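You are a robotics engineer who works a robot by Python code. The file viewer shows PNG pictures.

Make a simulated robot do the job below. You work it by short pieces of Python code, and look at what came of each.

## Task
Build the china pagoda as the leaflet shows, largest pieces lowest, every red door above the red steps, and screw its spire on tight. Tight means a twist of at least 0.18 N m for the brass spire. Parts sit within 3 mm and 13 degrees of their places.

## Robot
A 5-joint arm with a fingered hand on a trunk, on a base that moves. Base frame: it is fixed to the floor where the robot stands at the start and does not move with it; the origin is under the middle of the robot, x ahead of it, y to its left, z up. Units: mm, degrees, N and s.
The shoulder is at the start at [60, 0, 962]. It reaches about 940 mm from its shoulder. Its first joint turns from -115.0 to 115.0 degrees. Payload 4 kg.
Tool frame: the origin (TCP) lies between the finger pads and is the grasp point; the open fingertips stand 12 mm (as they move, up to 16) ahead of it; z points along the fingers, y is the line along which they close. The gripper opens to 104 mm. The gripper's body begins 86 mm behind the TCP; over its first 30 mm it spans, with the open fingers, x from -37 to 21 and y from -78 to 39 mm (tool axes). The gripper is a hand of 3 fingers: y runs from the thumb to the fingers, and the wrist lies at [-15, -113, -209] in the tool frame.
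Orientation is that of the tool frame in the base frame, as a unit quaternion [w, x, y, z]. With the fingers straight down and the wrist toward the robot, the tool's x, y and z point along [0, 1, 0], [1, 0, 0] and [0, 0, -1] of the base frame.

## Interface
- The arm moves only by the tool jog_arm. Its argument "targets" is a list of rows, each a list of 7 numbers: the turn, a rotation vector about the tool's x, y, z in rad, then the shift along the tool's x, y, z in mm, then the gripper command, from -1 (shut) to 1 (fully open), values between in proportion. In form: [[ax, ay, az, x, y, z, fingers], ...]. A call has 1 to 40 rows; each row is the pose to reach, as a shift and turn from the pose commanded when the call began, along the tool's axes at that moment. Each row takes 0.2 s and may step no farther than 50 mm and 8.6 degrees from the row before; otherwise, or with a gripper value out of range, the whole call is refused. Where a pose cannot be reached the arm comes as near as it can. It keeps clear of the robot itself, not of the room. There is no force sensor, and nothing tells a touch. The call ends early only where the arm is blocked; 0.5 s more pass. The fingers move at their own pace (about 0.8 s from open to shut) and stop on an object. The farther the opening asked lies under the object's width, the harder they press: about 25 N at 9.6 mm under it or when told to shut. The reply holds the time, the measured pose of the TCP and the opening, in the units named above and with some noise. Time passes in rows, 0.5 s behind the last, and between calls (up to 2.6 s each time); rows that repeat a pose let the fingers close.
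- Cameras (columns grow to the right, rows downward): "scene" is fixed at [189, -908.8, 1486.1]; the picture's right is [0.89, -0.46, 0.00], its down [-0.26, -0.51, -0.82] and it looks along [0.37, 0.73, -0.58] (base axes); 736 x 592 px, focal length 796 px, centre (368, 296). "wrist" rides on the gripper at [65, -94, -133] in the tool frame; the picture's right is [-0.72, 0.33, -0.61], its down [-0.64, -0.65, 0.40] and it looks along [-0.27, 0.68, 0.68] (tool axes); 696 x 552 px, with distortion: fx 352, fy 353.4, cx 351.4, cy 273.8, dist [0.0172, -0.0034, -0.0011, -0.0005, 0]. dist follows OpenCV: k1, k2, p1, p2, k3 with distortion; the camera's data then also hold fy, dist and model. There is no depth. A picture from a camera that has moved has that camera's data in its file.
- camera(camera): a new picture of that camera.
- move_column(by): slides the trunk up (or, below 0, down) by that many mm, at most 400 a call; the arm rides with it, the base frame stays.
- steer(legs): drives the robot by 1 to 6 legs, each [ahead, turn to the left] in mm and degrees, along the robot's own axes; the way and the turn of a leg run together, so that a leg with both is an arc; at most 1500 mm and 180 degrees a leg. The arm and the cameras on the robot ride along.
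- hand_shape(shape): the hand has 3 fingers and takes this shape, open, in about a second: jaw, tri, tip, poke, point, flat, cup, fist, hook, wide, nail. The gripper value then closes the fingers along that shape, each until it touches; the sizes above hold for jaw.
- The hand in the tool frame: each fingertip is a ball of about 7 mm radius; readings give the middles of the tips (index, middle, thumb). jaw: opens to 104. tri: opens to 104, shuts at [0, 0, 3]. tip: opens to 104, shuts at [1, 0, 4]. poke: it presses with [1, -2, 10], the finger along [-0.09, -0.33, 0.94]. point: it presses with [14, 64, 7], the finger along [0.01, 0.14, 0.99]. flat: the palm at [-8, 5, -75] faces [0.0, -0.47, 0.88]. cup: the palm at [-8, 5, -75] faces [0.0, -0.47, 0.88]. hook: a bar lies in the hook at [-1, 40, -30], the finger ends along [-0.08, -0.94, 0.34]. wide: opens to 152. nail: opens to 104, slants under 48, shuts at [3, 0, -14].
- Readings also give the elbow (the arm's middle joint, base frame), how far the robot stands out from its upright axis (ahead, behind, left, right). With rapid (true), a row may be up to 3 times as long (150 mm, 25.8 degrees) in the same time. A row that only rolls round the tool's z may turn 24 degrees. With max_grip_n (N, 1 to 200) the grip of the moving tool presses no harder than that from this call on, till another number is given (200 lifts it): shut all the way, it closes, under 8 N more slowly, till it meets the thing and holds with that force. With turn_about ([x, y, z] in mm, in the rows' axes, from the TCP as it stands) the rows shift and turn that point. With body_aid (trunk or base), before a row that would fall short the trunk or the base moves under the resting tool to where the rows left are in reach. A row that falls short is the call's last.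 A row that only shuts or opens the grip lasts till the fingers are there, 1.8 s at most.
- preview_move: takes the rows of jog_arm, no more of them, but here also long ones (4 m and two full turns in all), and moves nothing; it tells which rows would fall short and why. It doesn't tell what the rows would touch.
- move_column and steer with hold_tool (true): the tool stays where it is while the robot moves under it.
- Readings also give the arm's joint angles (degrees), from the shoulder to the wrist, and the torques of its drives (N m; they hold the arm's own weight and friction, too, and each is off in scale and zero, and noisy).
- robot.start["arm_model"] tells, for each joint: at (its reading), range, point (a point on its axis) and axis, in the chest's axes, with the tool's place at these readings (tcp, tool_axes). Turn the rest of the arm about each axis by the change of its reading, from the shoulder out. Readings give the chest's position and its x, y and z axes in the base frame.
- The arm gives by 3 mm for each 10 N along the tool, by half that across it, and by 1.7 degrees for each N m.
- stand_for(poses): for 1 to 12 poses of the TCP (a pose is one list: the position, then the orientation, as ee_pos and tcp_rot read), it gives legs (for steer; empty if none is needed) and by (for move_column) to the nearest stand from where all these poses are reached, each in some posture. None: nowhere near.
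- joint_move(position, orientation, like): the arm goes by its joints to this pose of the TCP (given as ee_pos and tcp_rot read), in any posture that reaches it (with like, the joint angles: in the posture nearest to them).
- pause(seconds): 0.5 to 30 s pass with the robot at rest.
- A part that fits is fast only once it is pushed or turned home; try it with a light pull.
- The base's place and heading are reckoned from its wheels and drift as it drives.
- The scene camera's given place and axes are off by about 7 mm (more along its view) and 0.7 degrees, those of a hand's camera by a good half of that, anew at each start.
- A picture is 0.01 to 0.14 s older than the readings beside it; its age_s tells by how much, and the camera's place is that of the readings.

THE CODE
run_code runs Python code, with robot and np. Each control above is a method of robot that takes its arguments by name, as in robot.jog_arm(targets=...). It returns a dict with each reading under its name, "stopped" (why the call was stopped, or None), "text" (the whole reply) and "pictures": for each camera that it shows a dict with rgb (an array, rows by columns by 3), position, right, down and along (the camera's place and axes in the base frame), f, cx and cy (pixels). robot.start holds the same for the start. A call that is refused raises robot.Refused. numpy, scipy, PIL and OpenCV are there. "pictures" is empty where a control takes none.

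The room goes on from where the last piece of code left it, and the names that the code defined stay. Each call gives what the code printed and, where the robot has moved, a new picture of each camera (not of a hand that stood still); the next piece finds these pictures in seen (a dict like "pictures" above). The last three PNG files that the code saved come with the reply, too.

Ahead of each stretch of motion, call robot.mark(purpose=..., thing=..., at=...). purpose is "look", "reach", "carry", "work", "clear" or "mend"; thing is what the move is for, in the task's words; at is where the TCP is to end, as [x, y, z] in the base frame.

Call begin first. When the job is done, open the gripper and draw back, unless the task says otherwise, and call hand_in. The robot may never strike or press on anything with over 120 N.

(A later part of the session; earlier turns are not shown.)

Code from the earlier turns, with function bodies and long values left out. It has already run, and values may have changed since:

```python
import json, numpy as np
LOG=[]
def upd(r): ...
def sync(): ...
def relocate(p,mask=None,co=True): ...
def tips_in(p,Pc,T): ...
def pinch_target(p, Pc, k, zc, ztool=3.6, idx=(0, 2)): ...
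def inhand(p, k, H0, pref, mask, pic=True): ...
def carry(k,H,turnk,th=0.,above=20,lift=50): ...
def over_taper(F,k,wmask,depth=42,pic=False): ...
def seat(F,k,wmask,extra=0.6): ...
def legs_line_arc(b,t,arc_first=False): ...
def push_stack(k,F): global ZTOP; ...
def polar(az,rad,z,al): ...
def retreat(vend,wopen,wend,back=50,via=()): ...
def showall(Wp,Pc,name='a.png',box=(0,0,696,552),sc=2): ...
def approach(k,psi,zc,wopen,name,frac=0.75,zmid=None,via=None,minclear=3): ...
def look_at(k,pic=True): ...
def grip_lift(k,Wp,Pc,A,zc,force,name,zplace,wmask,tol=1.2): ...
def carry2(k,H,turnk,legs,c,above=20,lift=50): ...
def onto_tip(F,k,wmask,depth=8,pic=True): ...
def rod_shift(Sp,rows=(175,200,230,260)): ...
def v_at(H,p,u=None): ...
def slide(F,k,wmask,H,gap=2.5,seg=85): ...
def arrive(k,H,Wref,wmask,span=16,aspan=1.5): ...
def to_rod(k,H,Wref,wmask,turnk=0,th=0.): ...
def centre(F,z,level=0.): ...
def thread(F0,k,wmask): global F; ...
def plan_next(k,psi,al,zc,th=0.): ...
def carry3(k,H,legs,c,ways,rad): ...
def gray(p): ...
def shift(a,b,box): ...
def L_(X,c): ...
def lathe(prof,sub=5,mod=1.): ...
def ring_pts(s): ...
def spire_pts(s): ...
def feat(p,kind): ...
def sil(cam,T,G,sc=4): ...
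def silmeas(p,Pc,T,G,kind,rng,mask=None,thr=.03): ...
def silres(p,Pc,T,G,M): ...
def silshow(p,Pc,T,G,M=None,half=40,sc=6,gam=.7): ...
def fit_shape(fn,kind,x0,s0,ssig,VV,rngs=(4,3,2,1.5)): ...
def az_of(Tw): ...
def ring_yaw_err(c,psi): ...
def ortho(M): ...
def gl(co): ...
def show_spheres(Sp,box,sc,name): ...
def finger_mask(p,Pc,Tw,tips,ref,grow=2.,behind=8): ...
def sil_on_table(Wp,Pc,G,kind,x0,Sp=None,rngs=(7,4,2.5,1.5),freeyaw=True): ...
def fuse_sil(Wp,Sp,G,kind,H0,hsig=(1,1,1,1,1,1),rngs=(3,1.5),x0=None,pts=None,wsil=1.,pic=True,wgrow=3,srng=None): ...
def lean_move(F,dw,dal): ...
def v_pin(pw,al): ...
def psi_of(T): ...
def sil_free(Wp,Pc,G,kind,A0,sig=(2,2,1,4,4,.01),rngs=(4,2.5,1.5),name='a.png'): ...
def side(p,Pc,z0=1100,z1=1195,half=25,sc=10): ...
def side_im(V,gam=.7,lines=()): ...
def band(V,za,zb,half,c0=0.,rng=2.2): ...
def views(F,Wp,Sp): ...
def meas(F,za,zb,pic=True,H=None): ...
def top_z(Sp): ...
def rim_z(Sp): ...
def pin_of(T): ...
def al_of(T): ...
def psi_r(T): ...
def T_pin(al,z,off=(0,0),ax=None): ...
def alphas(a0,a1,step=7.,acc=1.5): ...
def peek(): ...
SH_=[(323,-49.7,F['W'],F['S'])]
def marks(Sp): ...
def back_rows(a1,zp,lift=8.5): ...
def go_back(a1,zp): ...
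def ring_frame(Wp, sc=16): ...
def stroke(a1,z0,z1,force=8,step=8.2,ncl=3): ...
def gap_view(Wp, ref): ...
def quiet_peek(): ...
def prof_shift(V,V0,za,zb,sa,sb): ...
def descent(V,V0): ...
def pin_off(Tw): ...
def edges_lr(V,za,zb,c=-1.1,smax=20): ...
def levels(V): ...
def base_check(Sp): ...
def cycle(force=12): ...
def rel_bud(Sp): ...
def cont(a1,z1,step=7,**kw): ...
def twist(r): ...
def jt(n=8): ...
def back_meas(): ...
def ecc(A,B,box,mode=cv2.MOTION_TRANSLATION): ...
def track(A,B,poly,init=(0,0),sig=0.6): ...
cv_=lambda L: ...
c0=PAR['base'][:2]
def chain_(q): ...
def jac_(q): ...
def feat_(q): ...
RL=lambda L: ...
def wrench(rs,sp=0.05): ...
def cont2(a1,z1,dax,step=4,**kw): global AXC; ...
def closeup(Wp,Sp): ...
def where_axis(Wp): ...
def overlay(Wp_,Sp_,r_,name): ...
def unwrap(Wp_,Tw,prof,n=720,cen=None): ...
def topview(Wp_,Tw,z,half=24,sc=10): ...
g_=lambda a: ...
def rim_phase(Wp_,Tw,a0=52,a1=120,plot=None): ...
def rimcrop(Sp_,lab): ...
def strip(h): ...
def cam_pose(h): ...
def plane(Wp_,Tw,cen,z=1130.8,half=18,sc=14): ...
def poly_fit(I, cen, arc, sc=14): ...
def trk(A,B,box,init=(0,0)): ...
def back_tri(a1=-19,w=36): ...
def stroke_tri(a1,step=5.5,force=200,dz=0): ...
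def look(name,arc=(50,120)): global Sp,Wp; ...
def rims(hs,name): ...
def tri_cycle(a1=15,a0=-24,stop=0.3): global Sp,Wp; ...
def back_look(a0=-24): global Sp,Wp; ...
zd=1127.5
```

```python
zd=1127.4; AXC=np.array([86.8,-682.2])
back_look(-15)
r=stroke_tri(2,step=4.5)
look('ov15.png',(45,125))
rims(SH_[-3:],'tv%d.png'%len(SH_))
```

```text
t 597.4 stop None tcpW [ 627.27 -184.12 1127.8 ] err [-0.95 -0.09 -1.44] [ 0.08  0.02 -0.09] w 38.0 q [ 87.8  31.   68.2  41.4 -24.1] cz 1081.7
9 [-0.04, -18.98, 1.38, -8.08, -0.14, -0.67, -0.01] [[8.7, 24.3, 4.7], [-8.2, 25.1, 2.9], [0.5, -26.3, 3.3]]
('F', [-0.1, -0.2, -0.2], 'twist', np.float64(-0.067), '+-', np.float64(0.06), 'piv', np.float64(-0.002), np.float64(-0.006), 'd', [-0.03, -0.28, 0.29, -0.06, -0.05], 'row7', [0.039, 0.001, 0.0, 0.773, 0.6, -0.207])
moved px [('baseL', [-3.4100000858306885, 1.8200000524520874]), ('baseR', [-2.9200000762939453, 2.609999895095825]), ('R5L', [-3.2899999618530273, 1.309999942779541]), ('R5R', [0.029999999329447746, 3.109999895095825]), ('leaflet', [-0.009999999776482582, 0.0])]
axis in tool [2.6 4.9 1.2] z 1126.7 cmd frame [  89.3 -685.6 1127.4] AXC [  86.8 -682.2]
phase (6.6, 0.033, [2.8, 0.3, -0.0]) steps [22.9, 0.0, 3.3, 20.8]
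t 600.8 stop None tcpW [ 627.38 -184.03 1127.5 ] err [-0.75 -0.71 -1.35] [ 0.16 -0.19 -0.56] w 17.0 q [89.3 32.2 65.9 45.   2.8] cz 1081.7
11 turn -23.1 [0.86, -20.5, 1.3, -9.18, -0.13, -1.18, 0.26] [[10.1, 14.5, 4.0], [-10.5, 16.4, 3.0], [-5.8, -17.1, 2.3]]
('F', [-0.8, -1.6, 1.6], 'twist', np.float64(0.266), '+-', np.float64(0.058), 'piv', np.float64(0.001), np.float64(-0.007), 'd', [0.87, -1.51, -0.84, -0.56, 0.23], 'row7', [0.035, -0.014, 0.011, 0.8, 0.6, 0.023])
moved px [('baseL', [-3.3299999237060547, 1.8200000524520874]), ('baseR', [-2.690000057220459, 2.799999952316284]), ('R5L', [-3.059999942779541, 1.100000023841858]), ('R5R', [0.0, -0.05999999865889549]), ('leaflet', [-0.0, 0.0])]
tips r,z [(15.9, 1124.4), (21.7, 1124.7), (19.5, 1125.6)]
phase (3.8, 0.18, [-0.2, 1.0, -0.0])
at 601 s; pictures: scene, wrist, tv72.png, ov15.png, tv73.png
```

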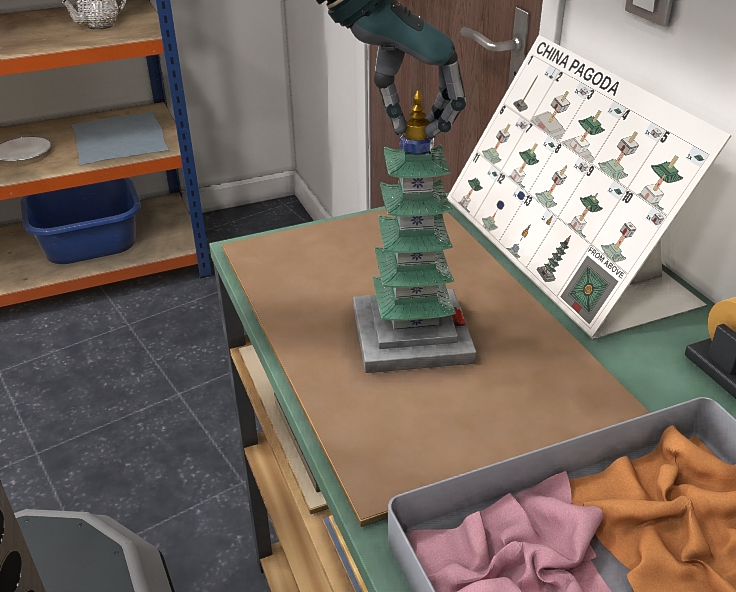

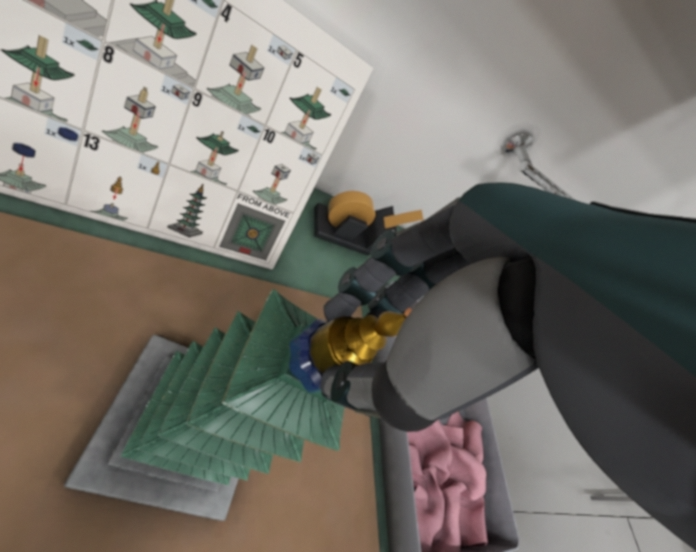

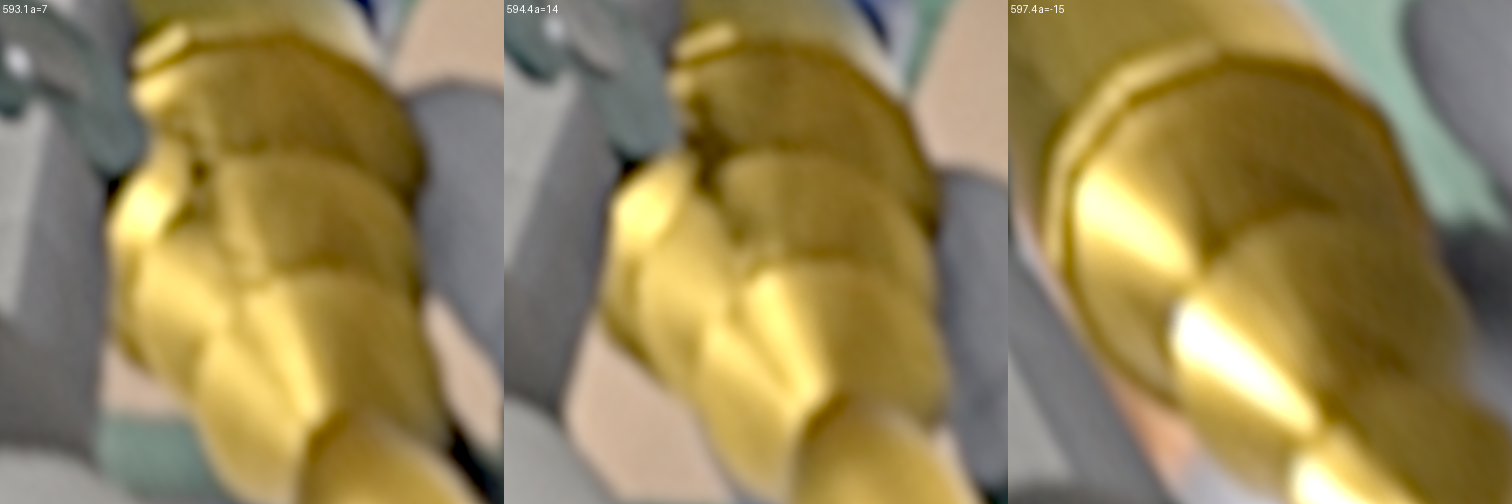

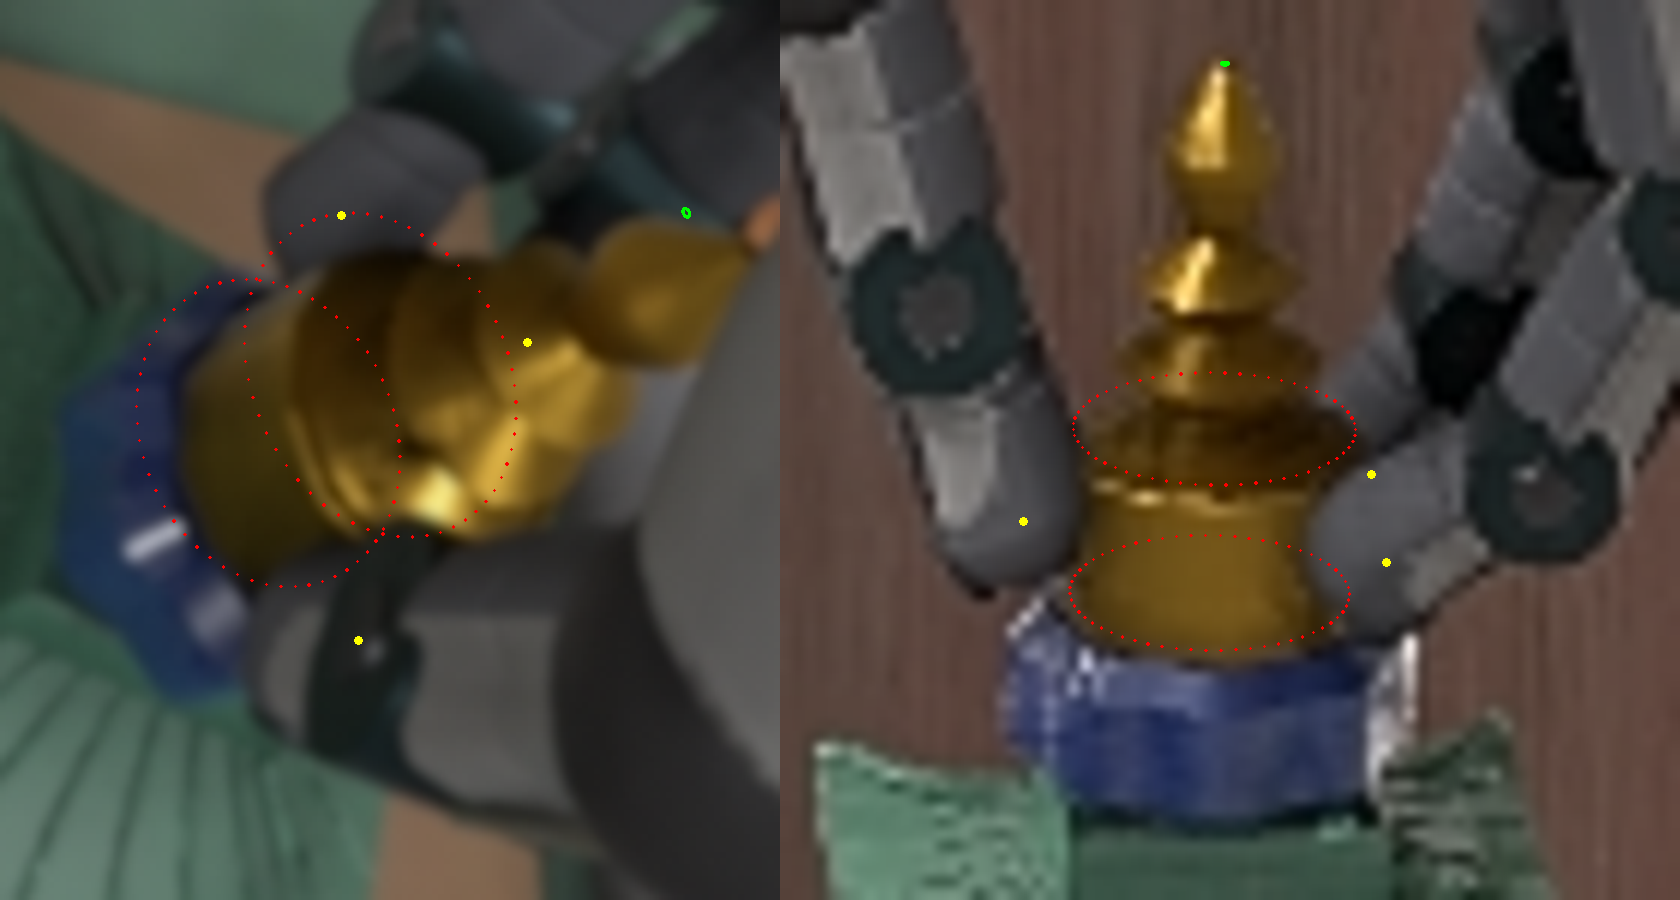

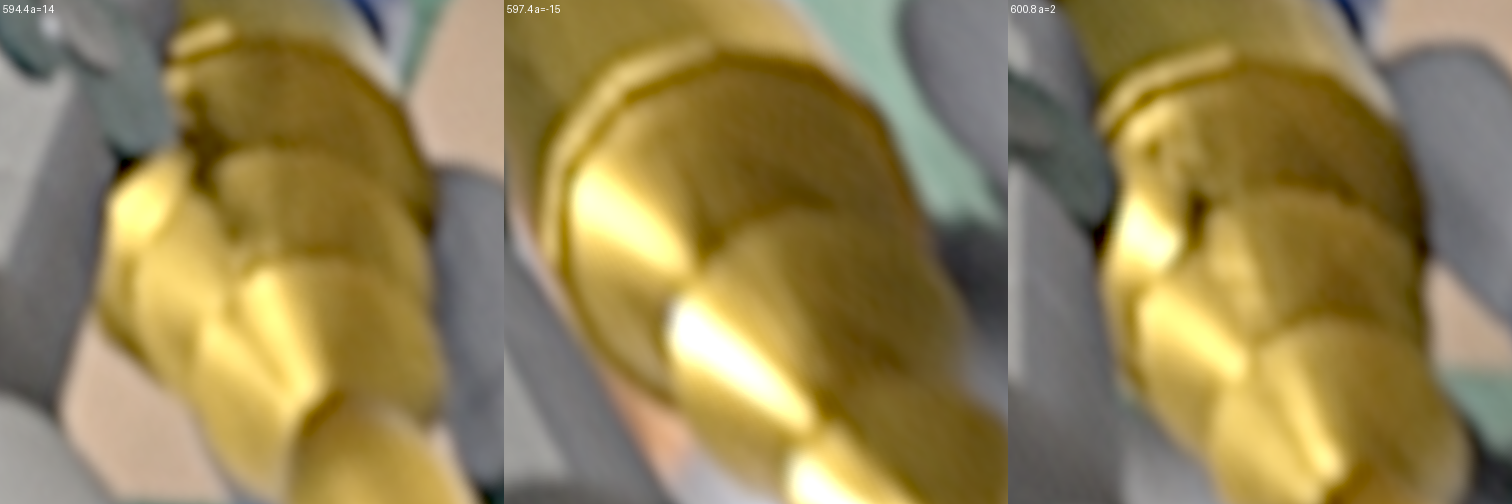

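```python
r=cont2(13,zd+0.7,(0.5,-0.2),step=2.6)
look('ov16.png',(40,120))
rims(SH_[-3:],'tv%d.png'%len(SH_))
```

```text
t 603.5 stop None tcpW [ 629.04 -184.74 1127.6 ] err [-1.25 -2.25 -1.62] [ 0.17 -0.51 -0.41] w 17.7 q [90.  29.8 70.8 40.6 20.5] cz 1081.7
9 turn -14.7 [1.48, -20.13, 1.54, -8.8, -0.18, -0.58, 0.21] [[9.0, 14.3, 3.4], [-10.5, 16.8, 2.6], [-0.4, -17.9, 2.9]]
('F', [-1.8, 1.8, 2.1], 'twist', np.float64(0.304), '+-', np.float64(0.061), 'piv', np.float64(0.001), np.float64(-0.003), 'd', [1.49, -1.7, -0.45, 0.09, 0.18], 'row7', [0.027, -0.022, 0.018, 0.779, 0.602, 0.175])
moved px [('baseL', [-3.3399999141693115, 1.8700000047683716]), ('baseR', [-2.740000009536743, 3.009999990463257]), ('R5L', [-2.859999895095825, 0.9900000095367432]), ('R5R', [-0.6700000166893005, 4.599999904632568]), ('leaflet', [0.0, 0.0])]
tips r,z [(17.2, 1126.1), (23.7, 1122.7), (16.3, 1124.4)]
phase (1.2, 0.048, [0.4, 0.9, -0.0])
at 603 s; pictures: scene, wrist, ov16.png, tv74.png
```

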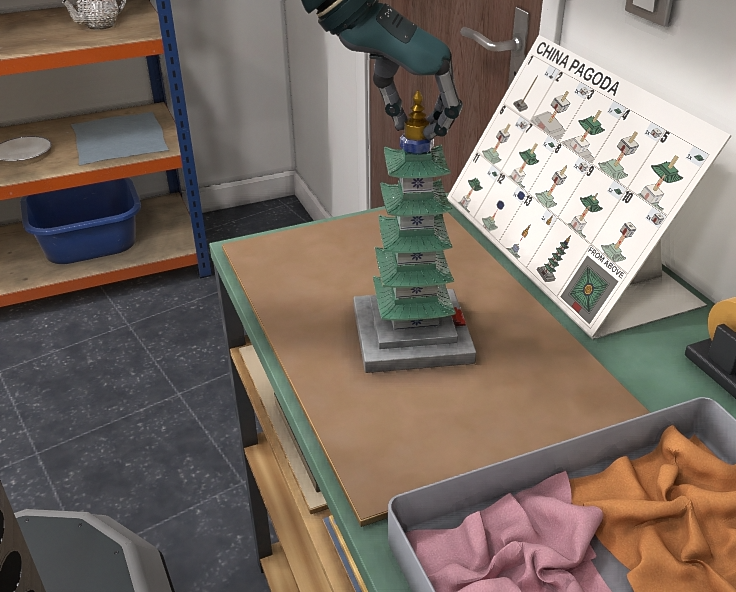

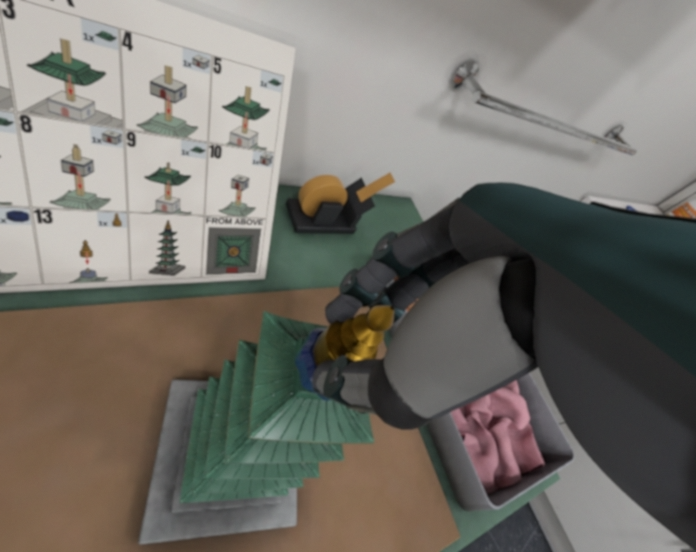

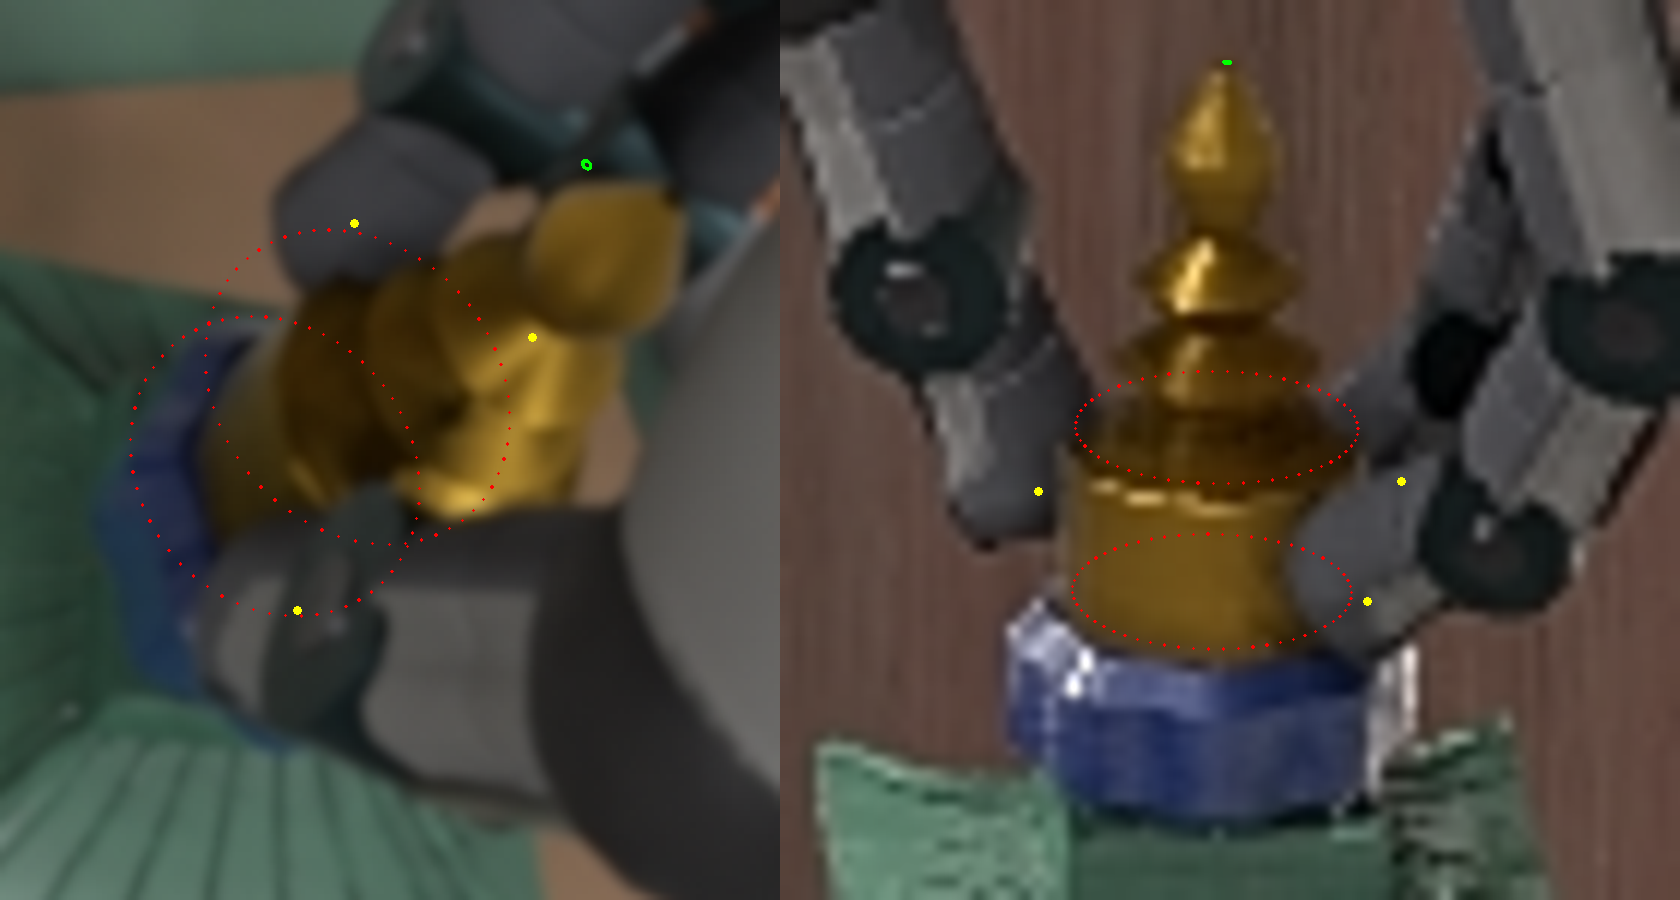

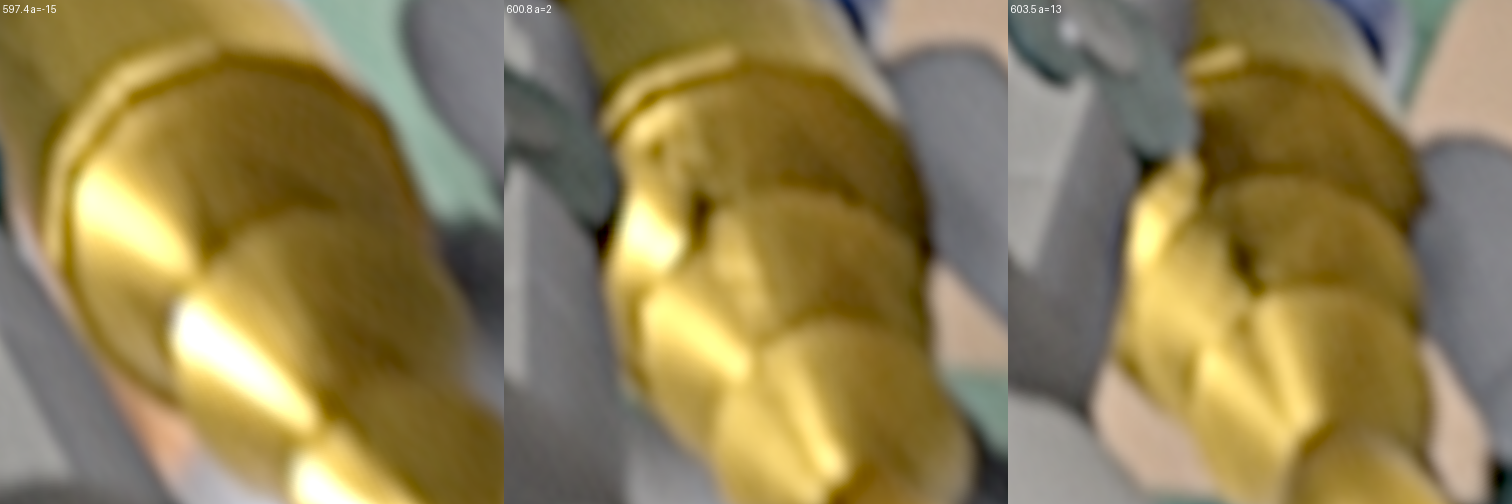

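```python
side_=[h for h in SH_ if h[0]>546 and h[1]<-14]
ref=side_[2][3]
BOX2=dict(bud=(409,89,425,119),ring=(402,143,434,154),R5=(398,167,440,180),S5=(403,179,437,191),R4=(398,199,440,215),R3=(398,238,440,254),R2=(398,272,440,289),R1=(398,305,440,321))
print('      '+' '.join('%6s'%k for k in BOX2))
for h in side_:
    bs=[trk(ref,h[3],b_) for b_ in ((356,340,385,376),(455,335,485,372))]; b=np.mean(bs,0)
    D=[trk(ref,h[3],v,b*[1,.8]) for k,v in BOX2.items()]; fac=np.array([.58,.65,.68,.7,.74,.8,.86,.92])
    print('%5.0f '%h[0]+' '.join('%6.2f'%(d[1]-f*b[1]) for d,f in zip(D,fac)),' base',np.round(bs,2).tolist(),' dx',np.round([d[0] for d in D[:4]],2))
for i,L in enumerate(LOG[-22:]):
    r_=RL(L); w=wrench([r_]); print(r_['t'],r_['joint angles'][6],w[1],w[3],r_['fingertips'][2][0])
```

```text
bud   ring     R5     S5     R4     R3     R2     R1
  547  -0.24  -0.50  -0.28  -0.27  -0.19  -0.31  -0.13  -0.02  base [[0.89, -0.97], [0.51, -0.95]]  dx [0.74 0.85 0.93 0.9 ]
  557  -0.14  -0.29  -0.10  -0.16  -0.05  -0.08  -0.08   0.01  base [[0.48, -0.5], [0.19, -0.49]]  dx [0.27 0.26 0.53 0.43]
  566   0.00   0.00   0.00   0.00   0.00   0.00   0.00   0.00  base [[0.0, 0.0], [0.0, 0.0]]  dx [0. 0. 0. 0.]
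  574   0.04  -0.02   0.06   0.02  -0.00   0.10   0.01   0.04  base [[-0.17, -0.22], [-0.28, -0.11]]  dx [-0.24 -0.24 -0.28 -0.26]
  581   0.12   0.09   0.10   0.11   0.06   0.14   0.06   0.07  base [[-0.27, -0.25], [-0.38, -0.09]]  dx [-0.24 -0.14 -0.41 -0.34]
  589   0.12   0.12   0.20   0.16   0.12   0.18   0.07   0.12  base [[-0.55, -0.43], [-0.67, -0.13]]  dx [-0.58 -0.49 -0.7  -0.62]
  597   0.18   0.14   0.20   0.18   0.09   0.15   0.08   0.13  base [[-0.83, -0.62], [-1.01, -0.13]]  dx [-0.78 -0.76 -0.94 -0.9 ]
554.4 29.8 [0.2, 0.3, -0.2] -0.017 0.0
557.1 -29.9 [-0.1, 0.1, 0.1] 0.048 -1.1
559.4 -11.6 [-2.6, 0.0, 2.3] 0.081 0.8
561.1 8.2 [-3.3, -0.0, 0.6] 0.161 -1.6
562.5 22.2 [-3.5, 3.6, -2.7] 0.165 0.4
564.3 18.0 [-0.9, 0.9, 0.4] 0.001 1.1
566.4 -29.8 [0.0, 0.2, -0.1] 0.041 -0.9
569.3 -3.5 [1.4, 0.0, 1.6] 0.195 -2.4
570.8 17.4 [2.4, 1.8, -0.2] 0.186 -0.6
573.6 -30.0 [0.4, -0.2, -0.2] -0.016 0.2
577.7 23.6 [1.4, 2.6, -3.2] 0.308 -2.5
580.6 -33.8 [0.4, -0.4, -0.1] 0.042 -0.7
583.6 -0.3 [0.4, 0.4, -1.3] 0.21 -5.1
584.8 8.0 [2.8, 2.2, -0.1] 0.28 -0.6
586.0 19.0 [3.1, -0.5, 0.1] 0.338 -0.6
588.7 -24.0 [-0.7, -0.0, -0.3] 0.081 -0.3
591.7 -0.5 [-1.2, 1.8, 0.1] 0.298 -5.1
593.1 11.3 [3.4, 2.9, 1.3] 0.349 -1.9
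594.4 21.6 [1.5, 2.3, 0.5] 0.396 -0.1
597.4 -24.1 [-0.1, -0.2, -0.2] -0.067 0.5
600.8 2.8 [-0.8, -1.6, 1.6] 0.266 -5.8
603.5 20.5 [-1.8, 1.8, 2.1] 0.304 -0.4
at 603 s; pictures: none, as the robot has not moved
```

```python
zd=1127.5; AXC=np.array([86.3,-681.9])
back_look(-16)
r=stroke_tri(-2,step=4.5)
look('ov17.png',(45,125))
rs=[robot.pause(seconds=1.0) for i in range(2)]
for x in rs: print(x['joint torques'],x['fingertips'])
upd(rs[-1]); print(wrench(rs))
look('ov18.png',(45,125))
rims(SH_[-3:],'tv%d.png'%len(SH_))
```

```text
t 607.1 stop None tcpW [ 627.59 -185.45 1128.3 ] err [-1.53 -1.16 -1.06] [0.14 0.13 0.18] w 37.6 q [ 87.8  30.9  68.3  41.  -25.4] cz 1081.7
9 [-0.06, -18.61, 1.44, -8.36, -0.14, -0.67, 0.04] [[9.0, 25.2, 3.6], [-9.0, 24.2, 4.8], [0.4, -27.5, 2.5]]
('F', [0.1, -0.3, -0.1], 'twist', np.float64(-0.009), '+-', np.float64(0.061), 'piv', np.float64(-0.0), np.float64(-0.001), 'd', [-0.05, 0.07, 0.01, -0.06, -0.01], 'row7', [0.039, 0.002, -0.0, 0.768, 0.602, -0.219])
moved px [('baseL', [-3.4000000953674316, 1.7400000095367432]), ('baseR', [-2.7300000190734863, 2.740000009536743]), ('R5L', [-3.0299999713897705, 1.1699999570846558]), ('R5R', [-2.2200000286102295, 3.7799999713897705]), ('leaflet', [-0.009999999776482582, 0.0])]
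axis in tool [2.6 1.3 1.2] z 1127.8 cmd frame [  87.5 -681.9 1127.5] AXC [  86.3 -681.9]
phase (19.0, 0.016, [3.2, 1.0, -0.1]) steps [22.9, 0.0, 3.3, 20.8, 17.6]
t 610.9 stop None tcpW [ 627.33 -186.43 1127.5 ] err [-2.45 -1.68 -1.55] [-0.2  -0.45 -0.52] w 18.0 q [89.  32.2 65.8 44.8 -3.9] cz 1081.7
10 turn -18.7 [1.8, -19.9, 1.27, -8.48, -0.18, -0.4, 0.15] [[9.2, 16.1, 4.1], [-9.1, 17.4, 2.9], [-3.0, -17.1, 2.0]]
('F', [-2.3, 1.6, 1.1], 'twist', np.float64(0.257), '+-', np.float64(0.058), 'piv', np.float64(0.0), np.float64(-0.001), 'd', [1.81, -0.91, -0.14, 0.21, 0.11], 'row7', [0.037, -0.011, 0.009, 0.796, 0.604, -0.033])
moved px [('baseL', [-3.440000057220459, 1.7999999523162842]), ('baseR', [-2.7699999809265137, 2.990000009536743]), ('R5L', [-2.9000000953674316, 1.100000023841858]), ('R5R', [-0.5799999833106995, 4.289999961853027]), ('leaflet', [-0.0, 0.0])]
tips r,z [(16.7, 1123.5), (24.3, 1125.5), (19.6, 1125.9)]
phase (29.3, 0.044, [0.1, -0.1, 0.0])
[0.41, -19.55, 1.35, -8.32, -0.12, -0.34, 0.23] [[9.2, 16.1, 4.1], [-9.6, 15.8, 3.0], [-0.9, -18.0, 2.2]]
[0.52, -19.59, 1.46, -8.42, -0.16, -0.35, 0.21] [[9.2, 16.1, 4.1], [-9.6, 15.8, 3.0], [-0.9, -18.0, 2.2]]
('F', [-0.4, 1.7, 0.8], 'twist', np.float64(0.259), '+-', np.float64(0.049), 'piv', np.float64(0.001), np.float64(0.001), 'd', [0.48, -0.58, -0.03, 0.27, 0.18], 'row7', [0.037, -0.011, 0.009, 0.796, 0.604, -0.033])
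moved px [('baseL', [-3.440000057220459, 1.7699999809265137]), ('baseR', [-2.8399999141693115, 2.890000104904175]), ('R5L', [-2.859999895095825, 1.0499999523162842]), ('R5R', [-0.25, 4.349999904632568]), ('leaflet', [-0.0, 0.0])]
tips r,z [(16.8, 1122.8), (23.3, 1124.7), (19.2, 1124.9)]
phase (27.7, 0.033, [-0.0, 0.0, -0.0])
at 613 s; pictures: scene, wrist, ov17.png, ov18.png, tv77.png
```

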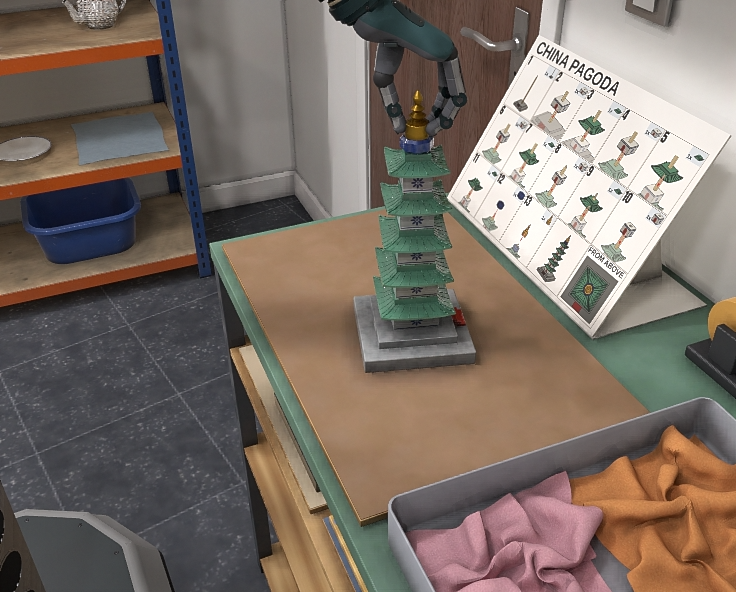

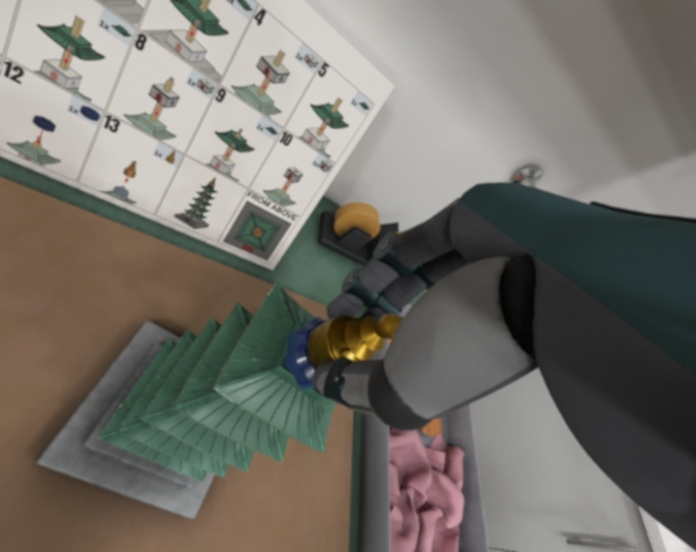

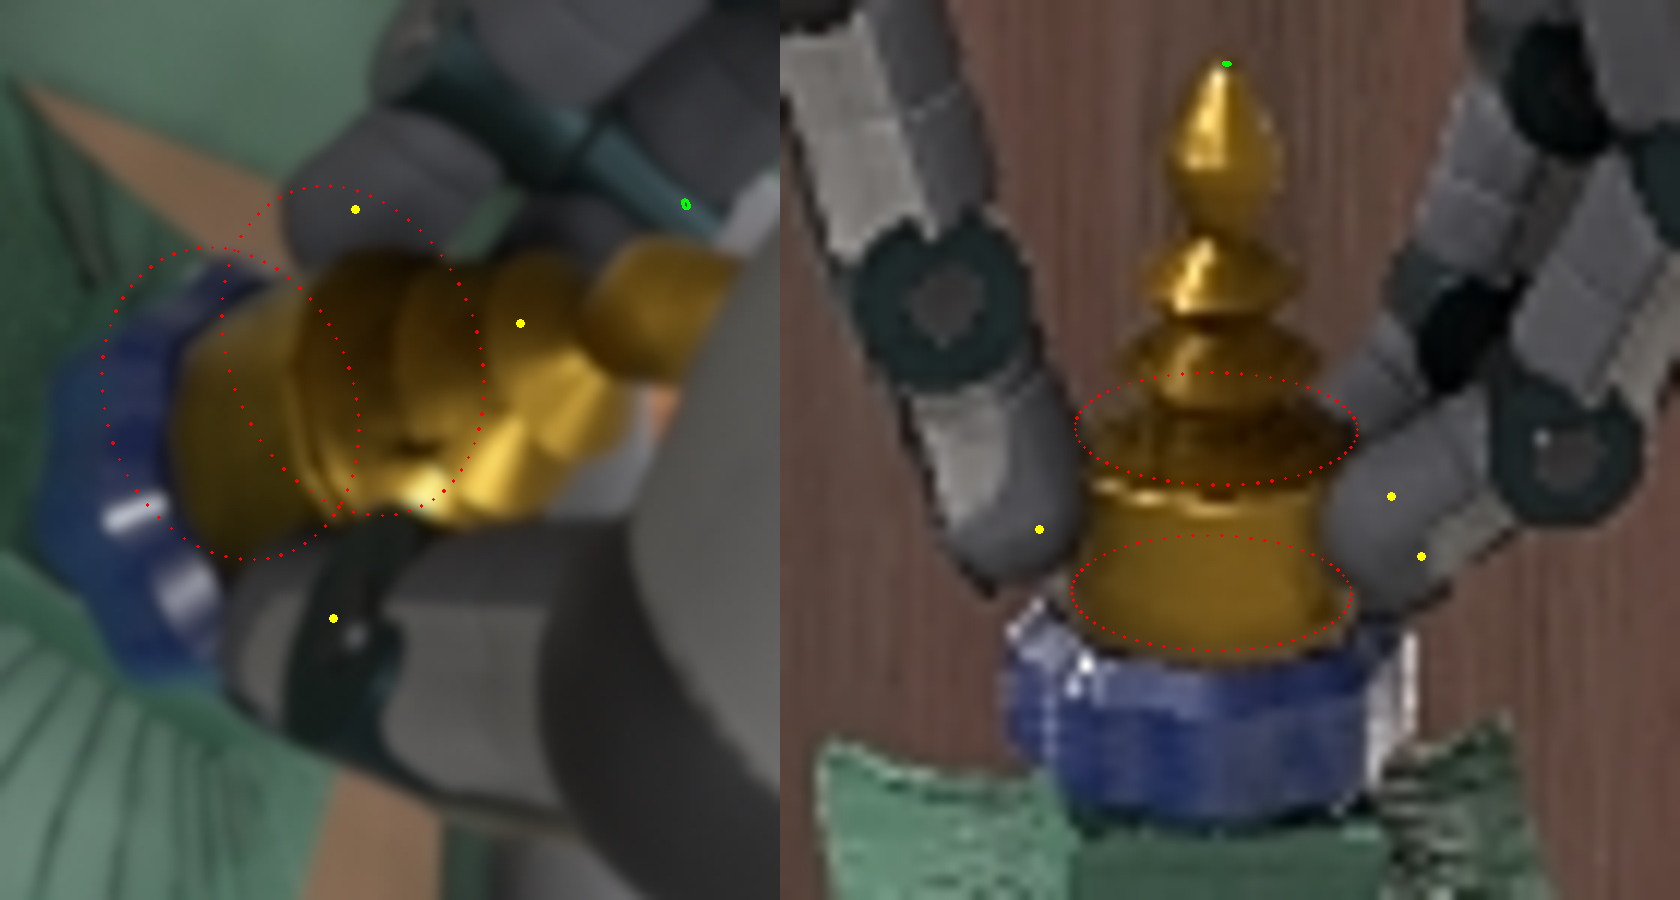

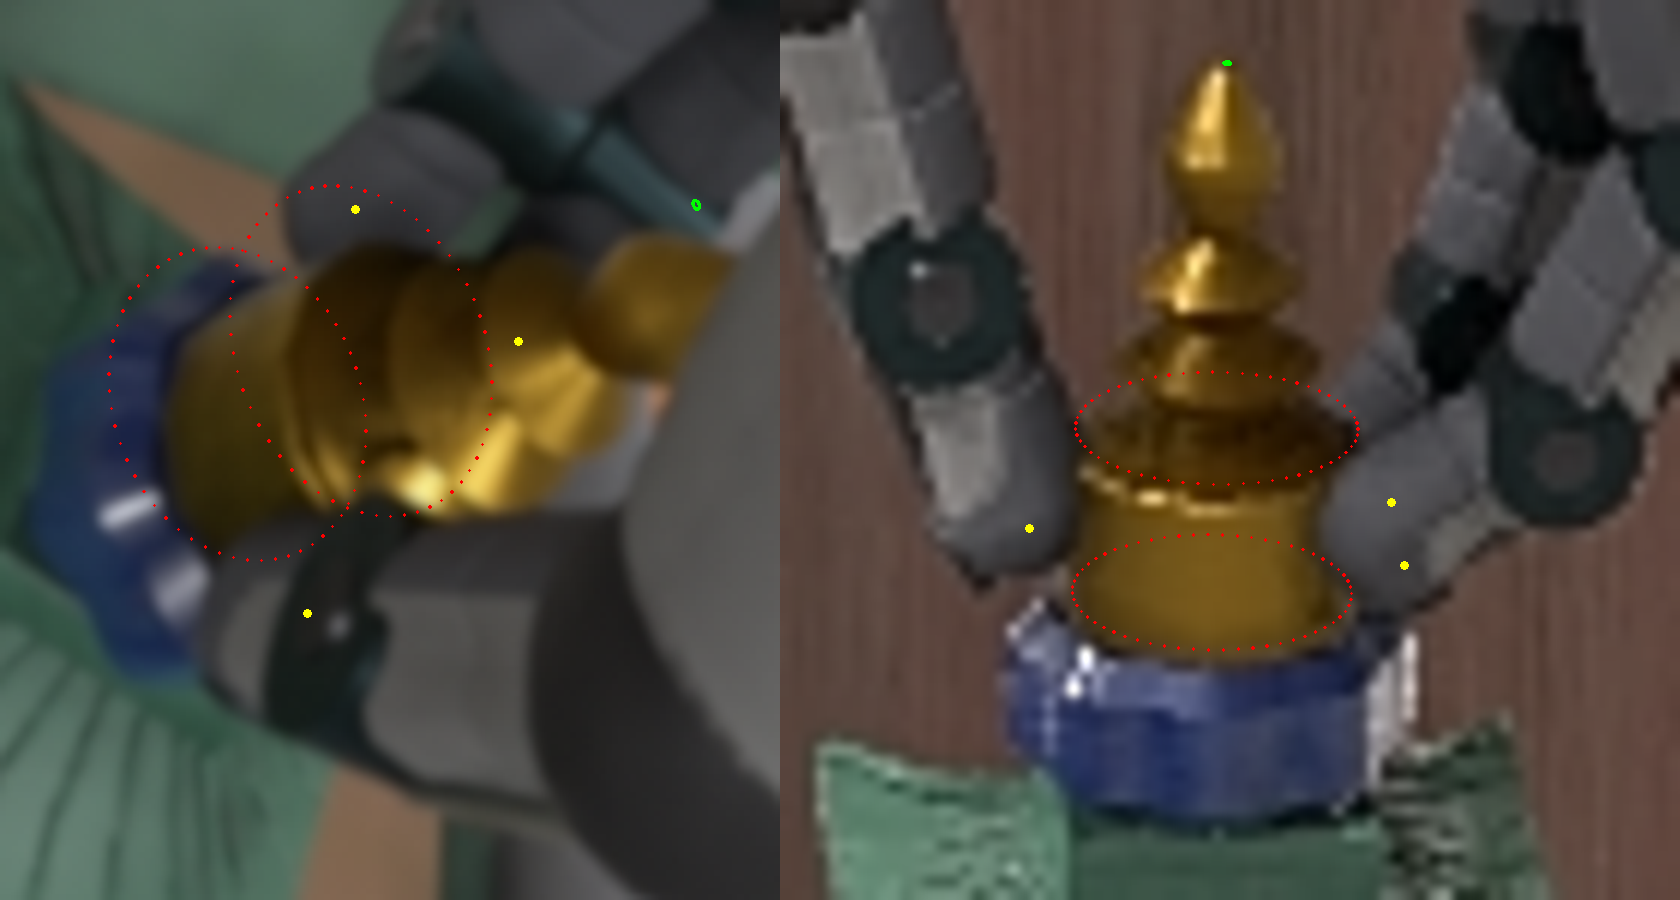

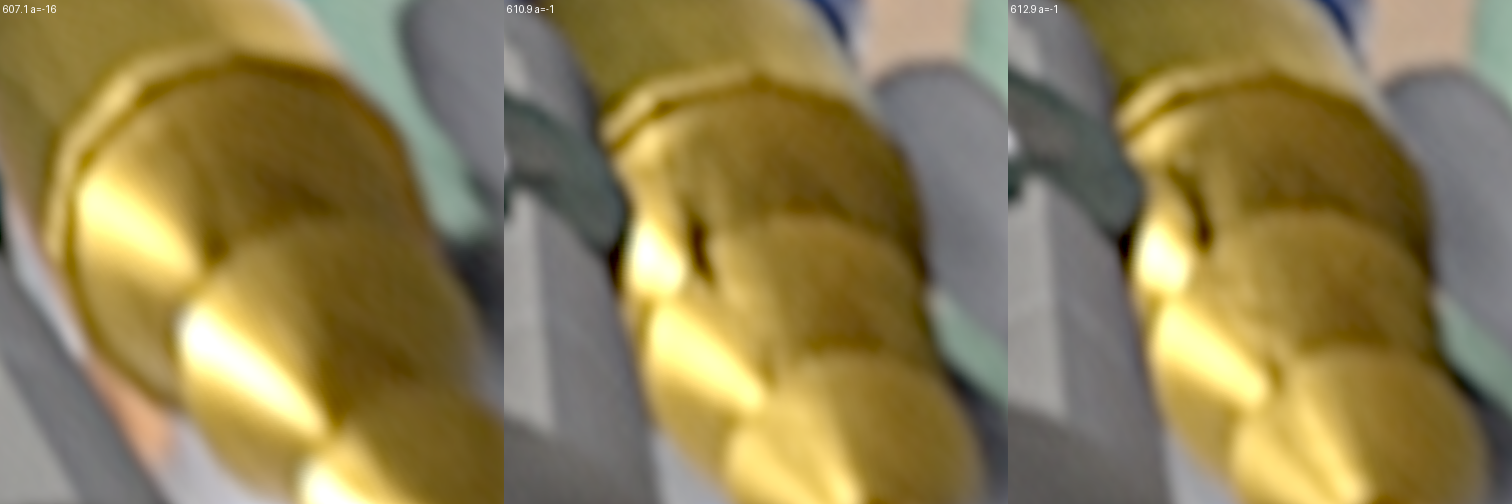

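```python
def phase_of(h,arc):
    # rim phase, with the centre first found on the rim itself
    I=plane(h[2],cam_pose(h),c0+[-2.7,-3.2]); best=None
    for dx,dy in ((0,0),(-10,-10),(-10,10),(8,-8)):
        p=poly_fit(I,np.array([250+dx,250+dy]),arc)
        if abs(p[2][0]+dx/14)<1.6 and (best is None or p[1]>best[1]) and p[1]<.12: best=p
    return best
robot.mark(purpose='work',thing='brass spire',at=[628,-185,1129])
r=cont2(6,zd+0.3,(0.1,0),step=3.5)
look('ov19.png',(45,125))
r=cont2(14,zd+0.7,(0,-0.2),step=3.5)
look('ov20.png',(40,120))
rims(SH_[-3:],'tv%d.png'%len(SH_))
```

```text
t 614.6 stop None tcpW [ 628.5  -186.91 1129.1 ] err [-1.82 -2.84 -0.03] [-0.17 -0.15 -0.1 ] w 17.4 q [89.8 31.6 67.  43.8  9.6] cz 1082.4
6 turn -11.2 [5.22, -18.53, 1.39, -6.83, -0.15, 0.74, -0.14] [[8.0, 12.0, 3.3], [-10.7, 14.7, 2.9], [10.8, -11.7, 0.8]]
('F', [-7.5, 6.2, -0.6], 'twist', np.float64(0.234), '+-', np.float64(0.059), 'piv', np.float64(-0.0), np.float64(0.004), 'd', [5.23, 0.32, 1.51, 1.38, -0.17], 'row7', [0.032, -0.018, 0.014, 0.792, 0.605, 0.081])
moved px [('baseL', [-4.300000190734863, 1.9199999570846558]), ('baseR', [-3.380000114440918, 1.159999966621399]), ('R5L', [-10.550000190734863, 0.46000000834465027]), ('R5R', [1.2300000190734863, 2.549999952316284]), ('leaflet', [-0.0, 0.0])]
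tips r,z [(11.7, 1126.6), (22.8, 1125.1), (12.5, 1129.3)]
phase (11.7, 0.017, [0.8, -0.7, -0.0])
t 616.4 stop None tcpW [ 625.89 -188.54 1133.3 ] err [-4.68 -1.7   4.01] [ 0.1  -0.45 -0.06] w 1.4 q [90.6 29.6 70.6 40.8 22. ] cz 1081.3
6 turn -10.5 [5.46, -14.98, 1.41, -4.96, -0.14, 0.54, -0.34] [[8.3, 5.8, 3.4], [-11.4, -5.3, -1.9], [10.2, 3.0, -2.2]]
('F', [-8.1, 2.7, -5.5], 'twist', np.float64(0.011), '+-', np.float64(0.061), 'piv', np.float64(0.001), np.float64(-0.003), 'd', [5.47, 3.4, 3.4, 1.21, -0.36], 'row7', [0.026, -0.023, 0.018, 0.777, 0.601, 0.188])
Traceback (most recent call last):
  File "code221", line 12, in <module>
    look('ov20.png',(40,120))
    ~~~~^^^^^^^^^^^^^^^^^^^^^
  File "code206", line 9, in look
    Wp=snap(8); Sp=avg('scene',6); SH_.append((ST['r']['t'],al_of(ST['cmd']),Wp,Sp)); base_check(Sp); overlay(Wp,Sp,ST['r'],name)
                                                                                      ~~~~~~~~~~^^^^
  File "code157", line 2, in base_check
    print('moved px',[(nm,shift(SREF,Sp,b)[0].tolist()) for nm,b in dict(baseL=(352,335,385,375),baseR=(460,335,490,372),R5L=(380,142,400,176),R5R=(440,150,460,176),leaflet=(540,230,600,300)).items()])
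                          ~~~~~~~~~~~~~~~~^^^
TypeError: 'NoneType' object is not subscriptable
at 617 s; pictures: scene, wrist, ov19.png
```

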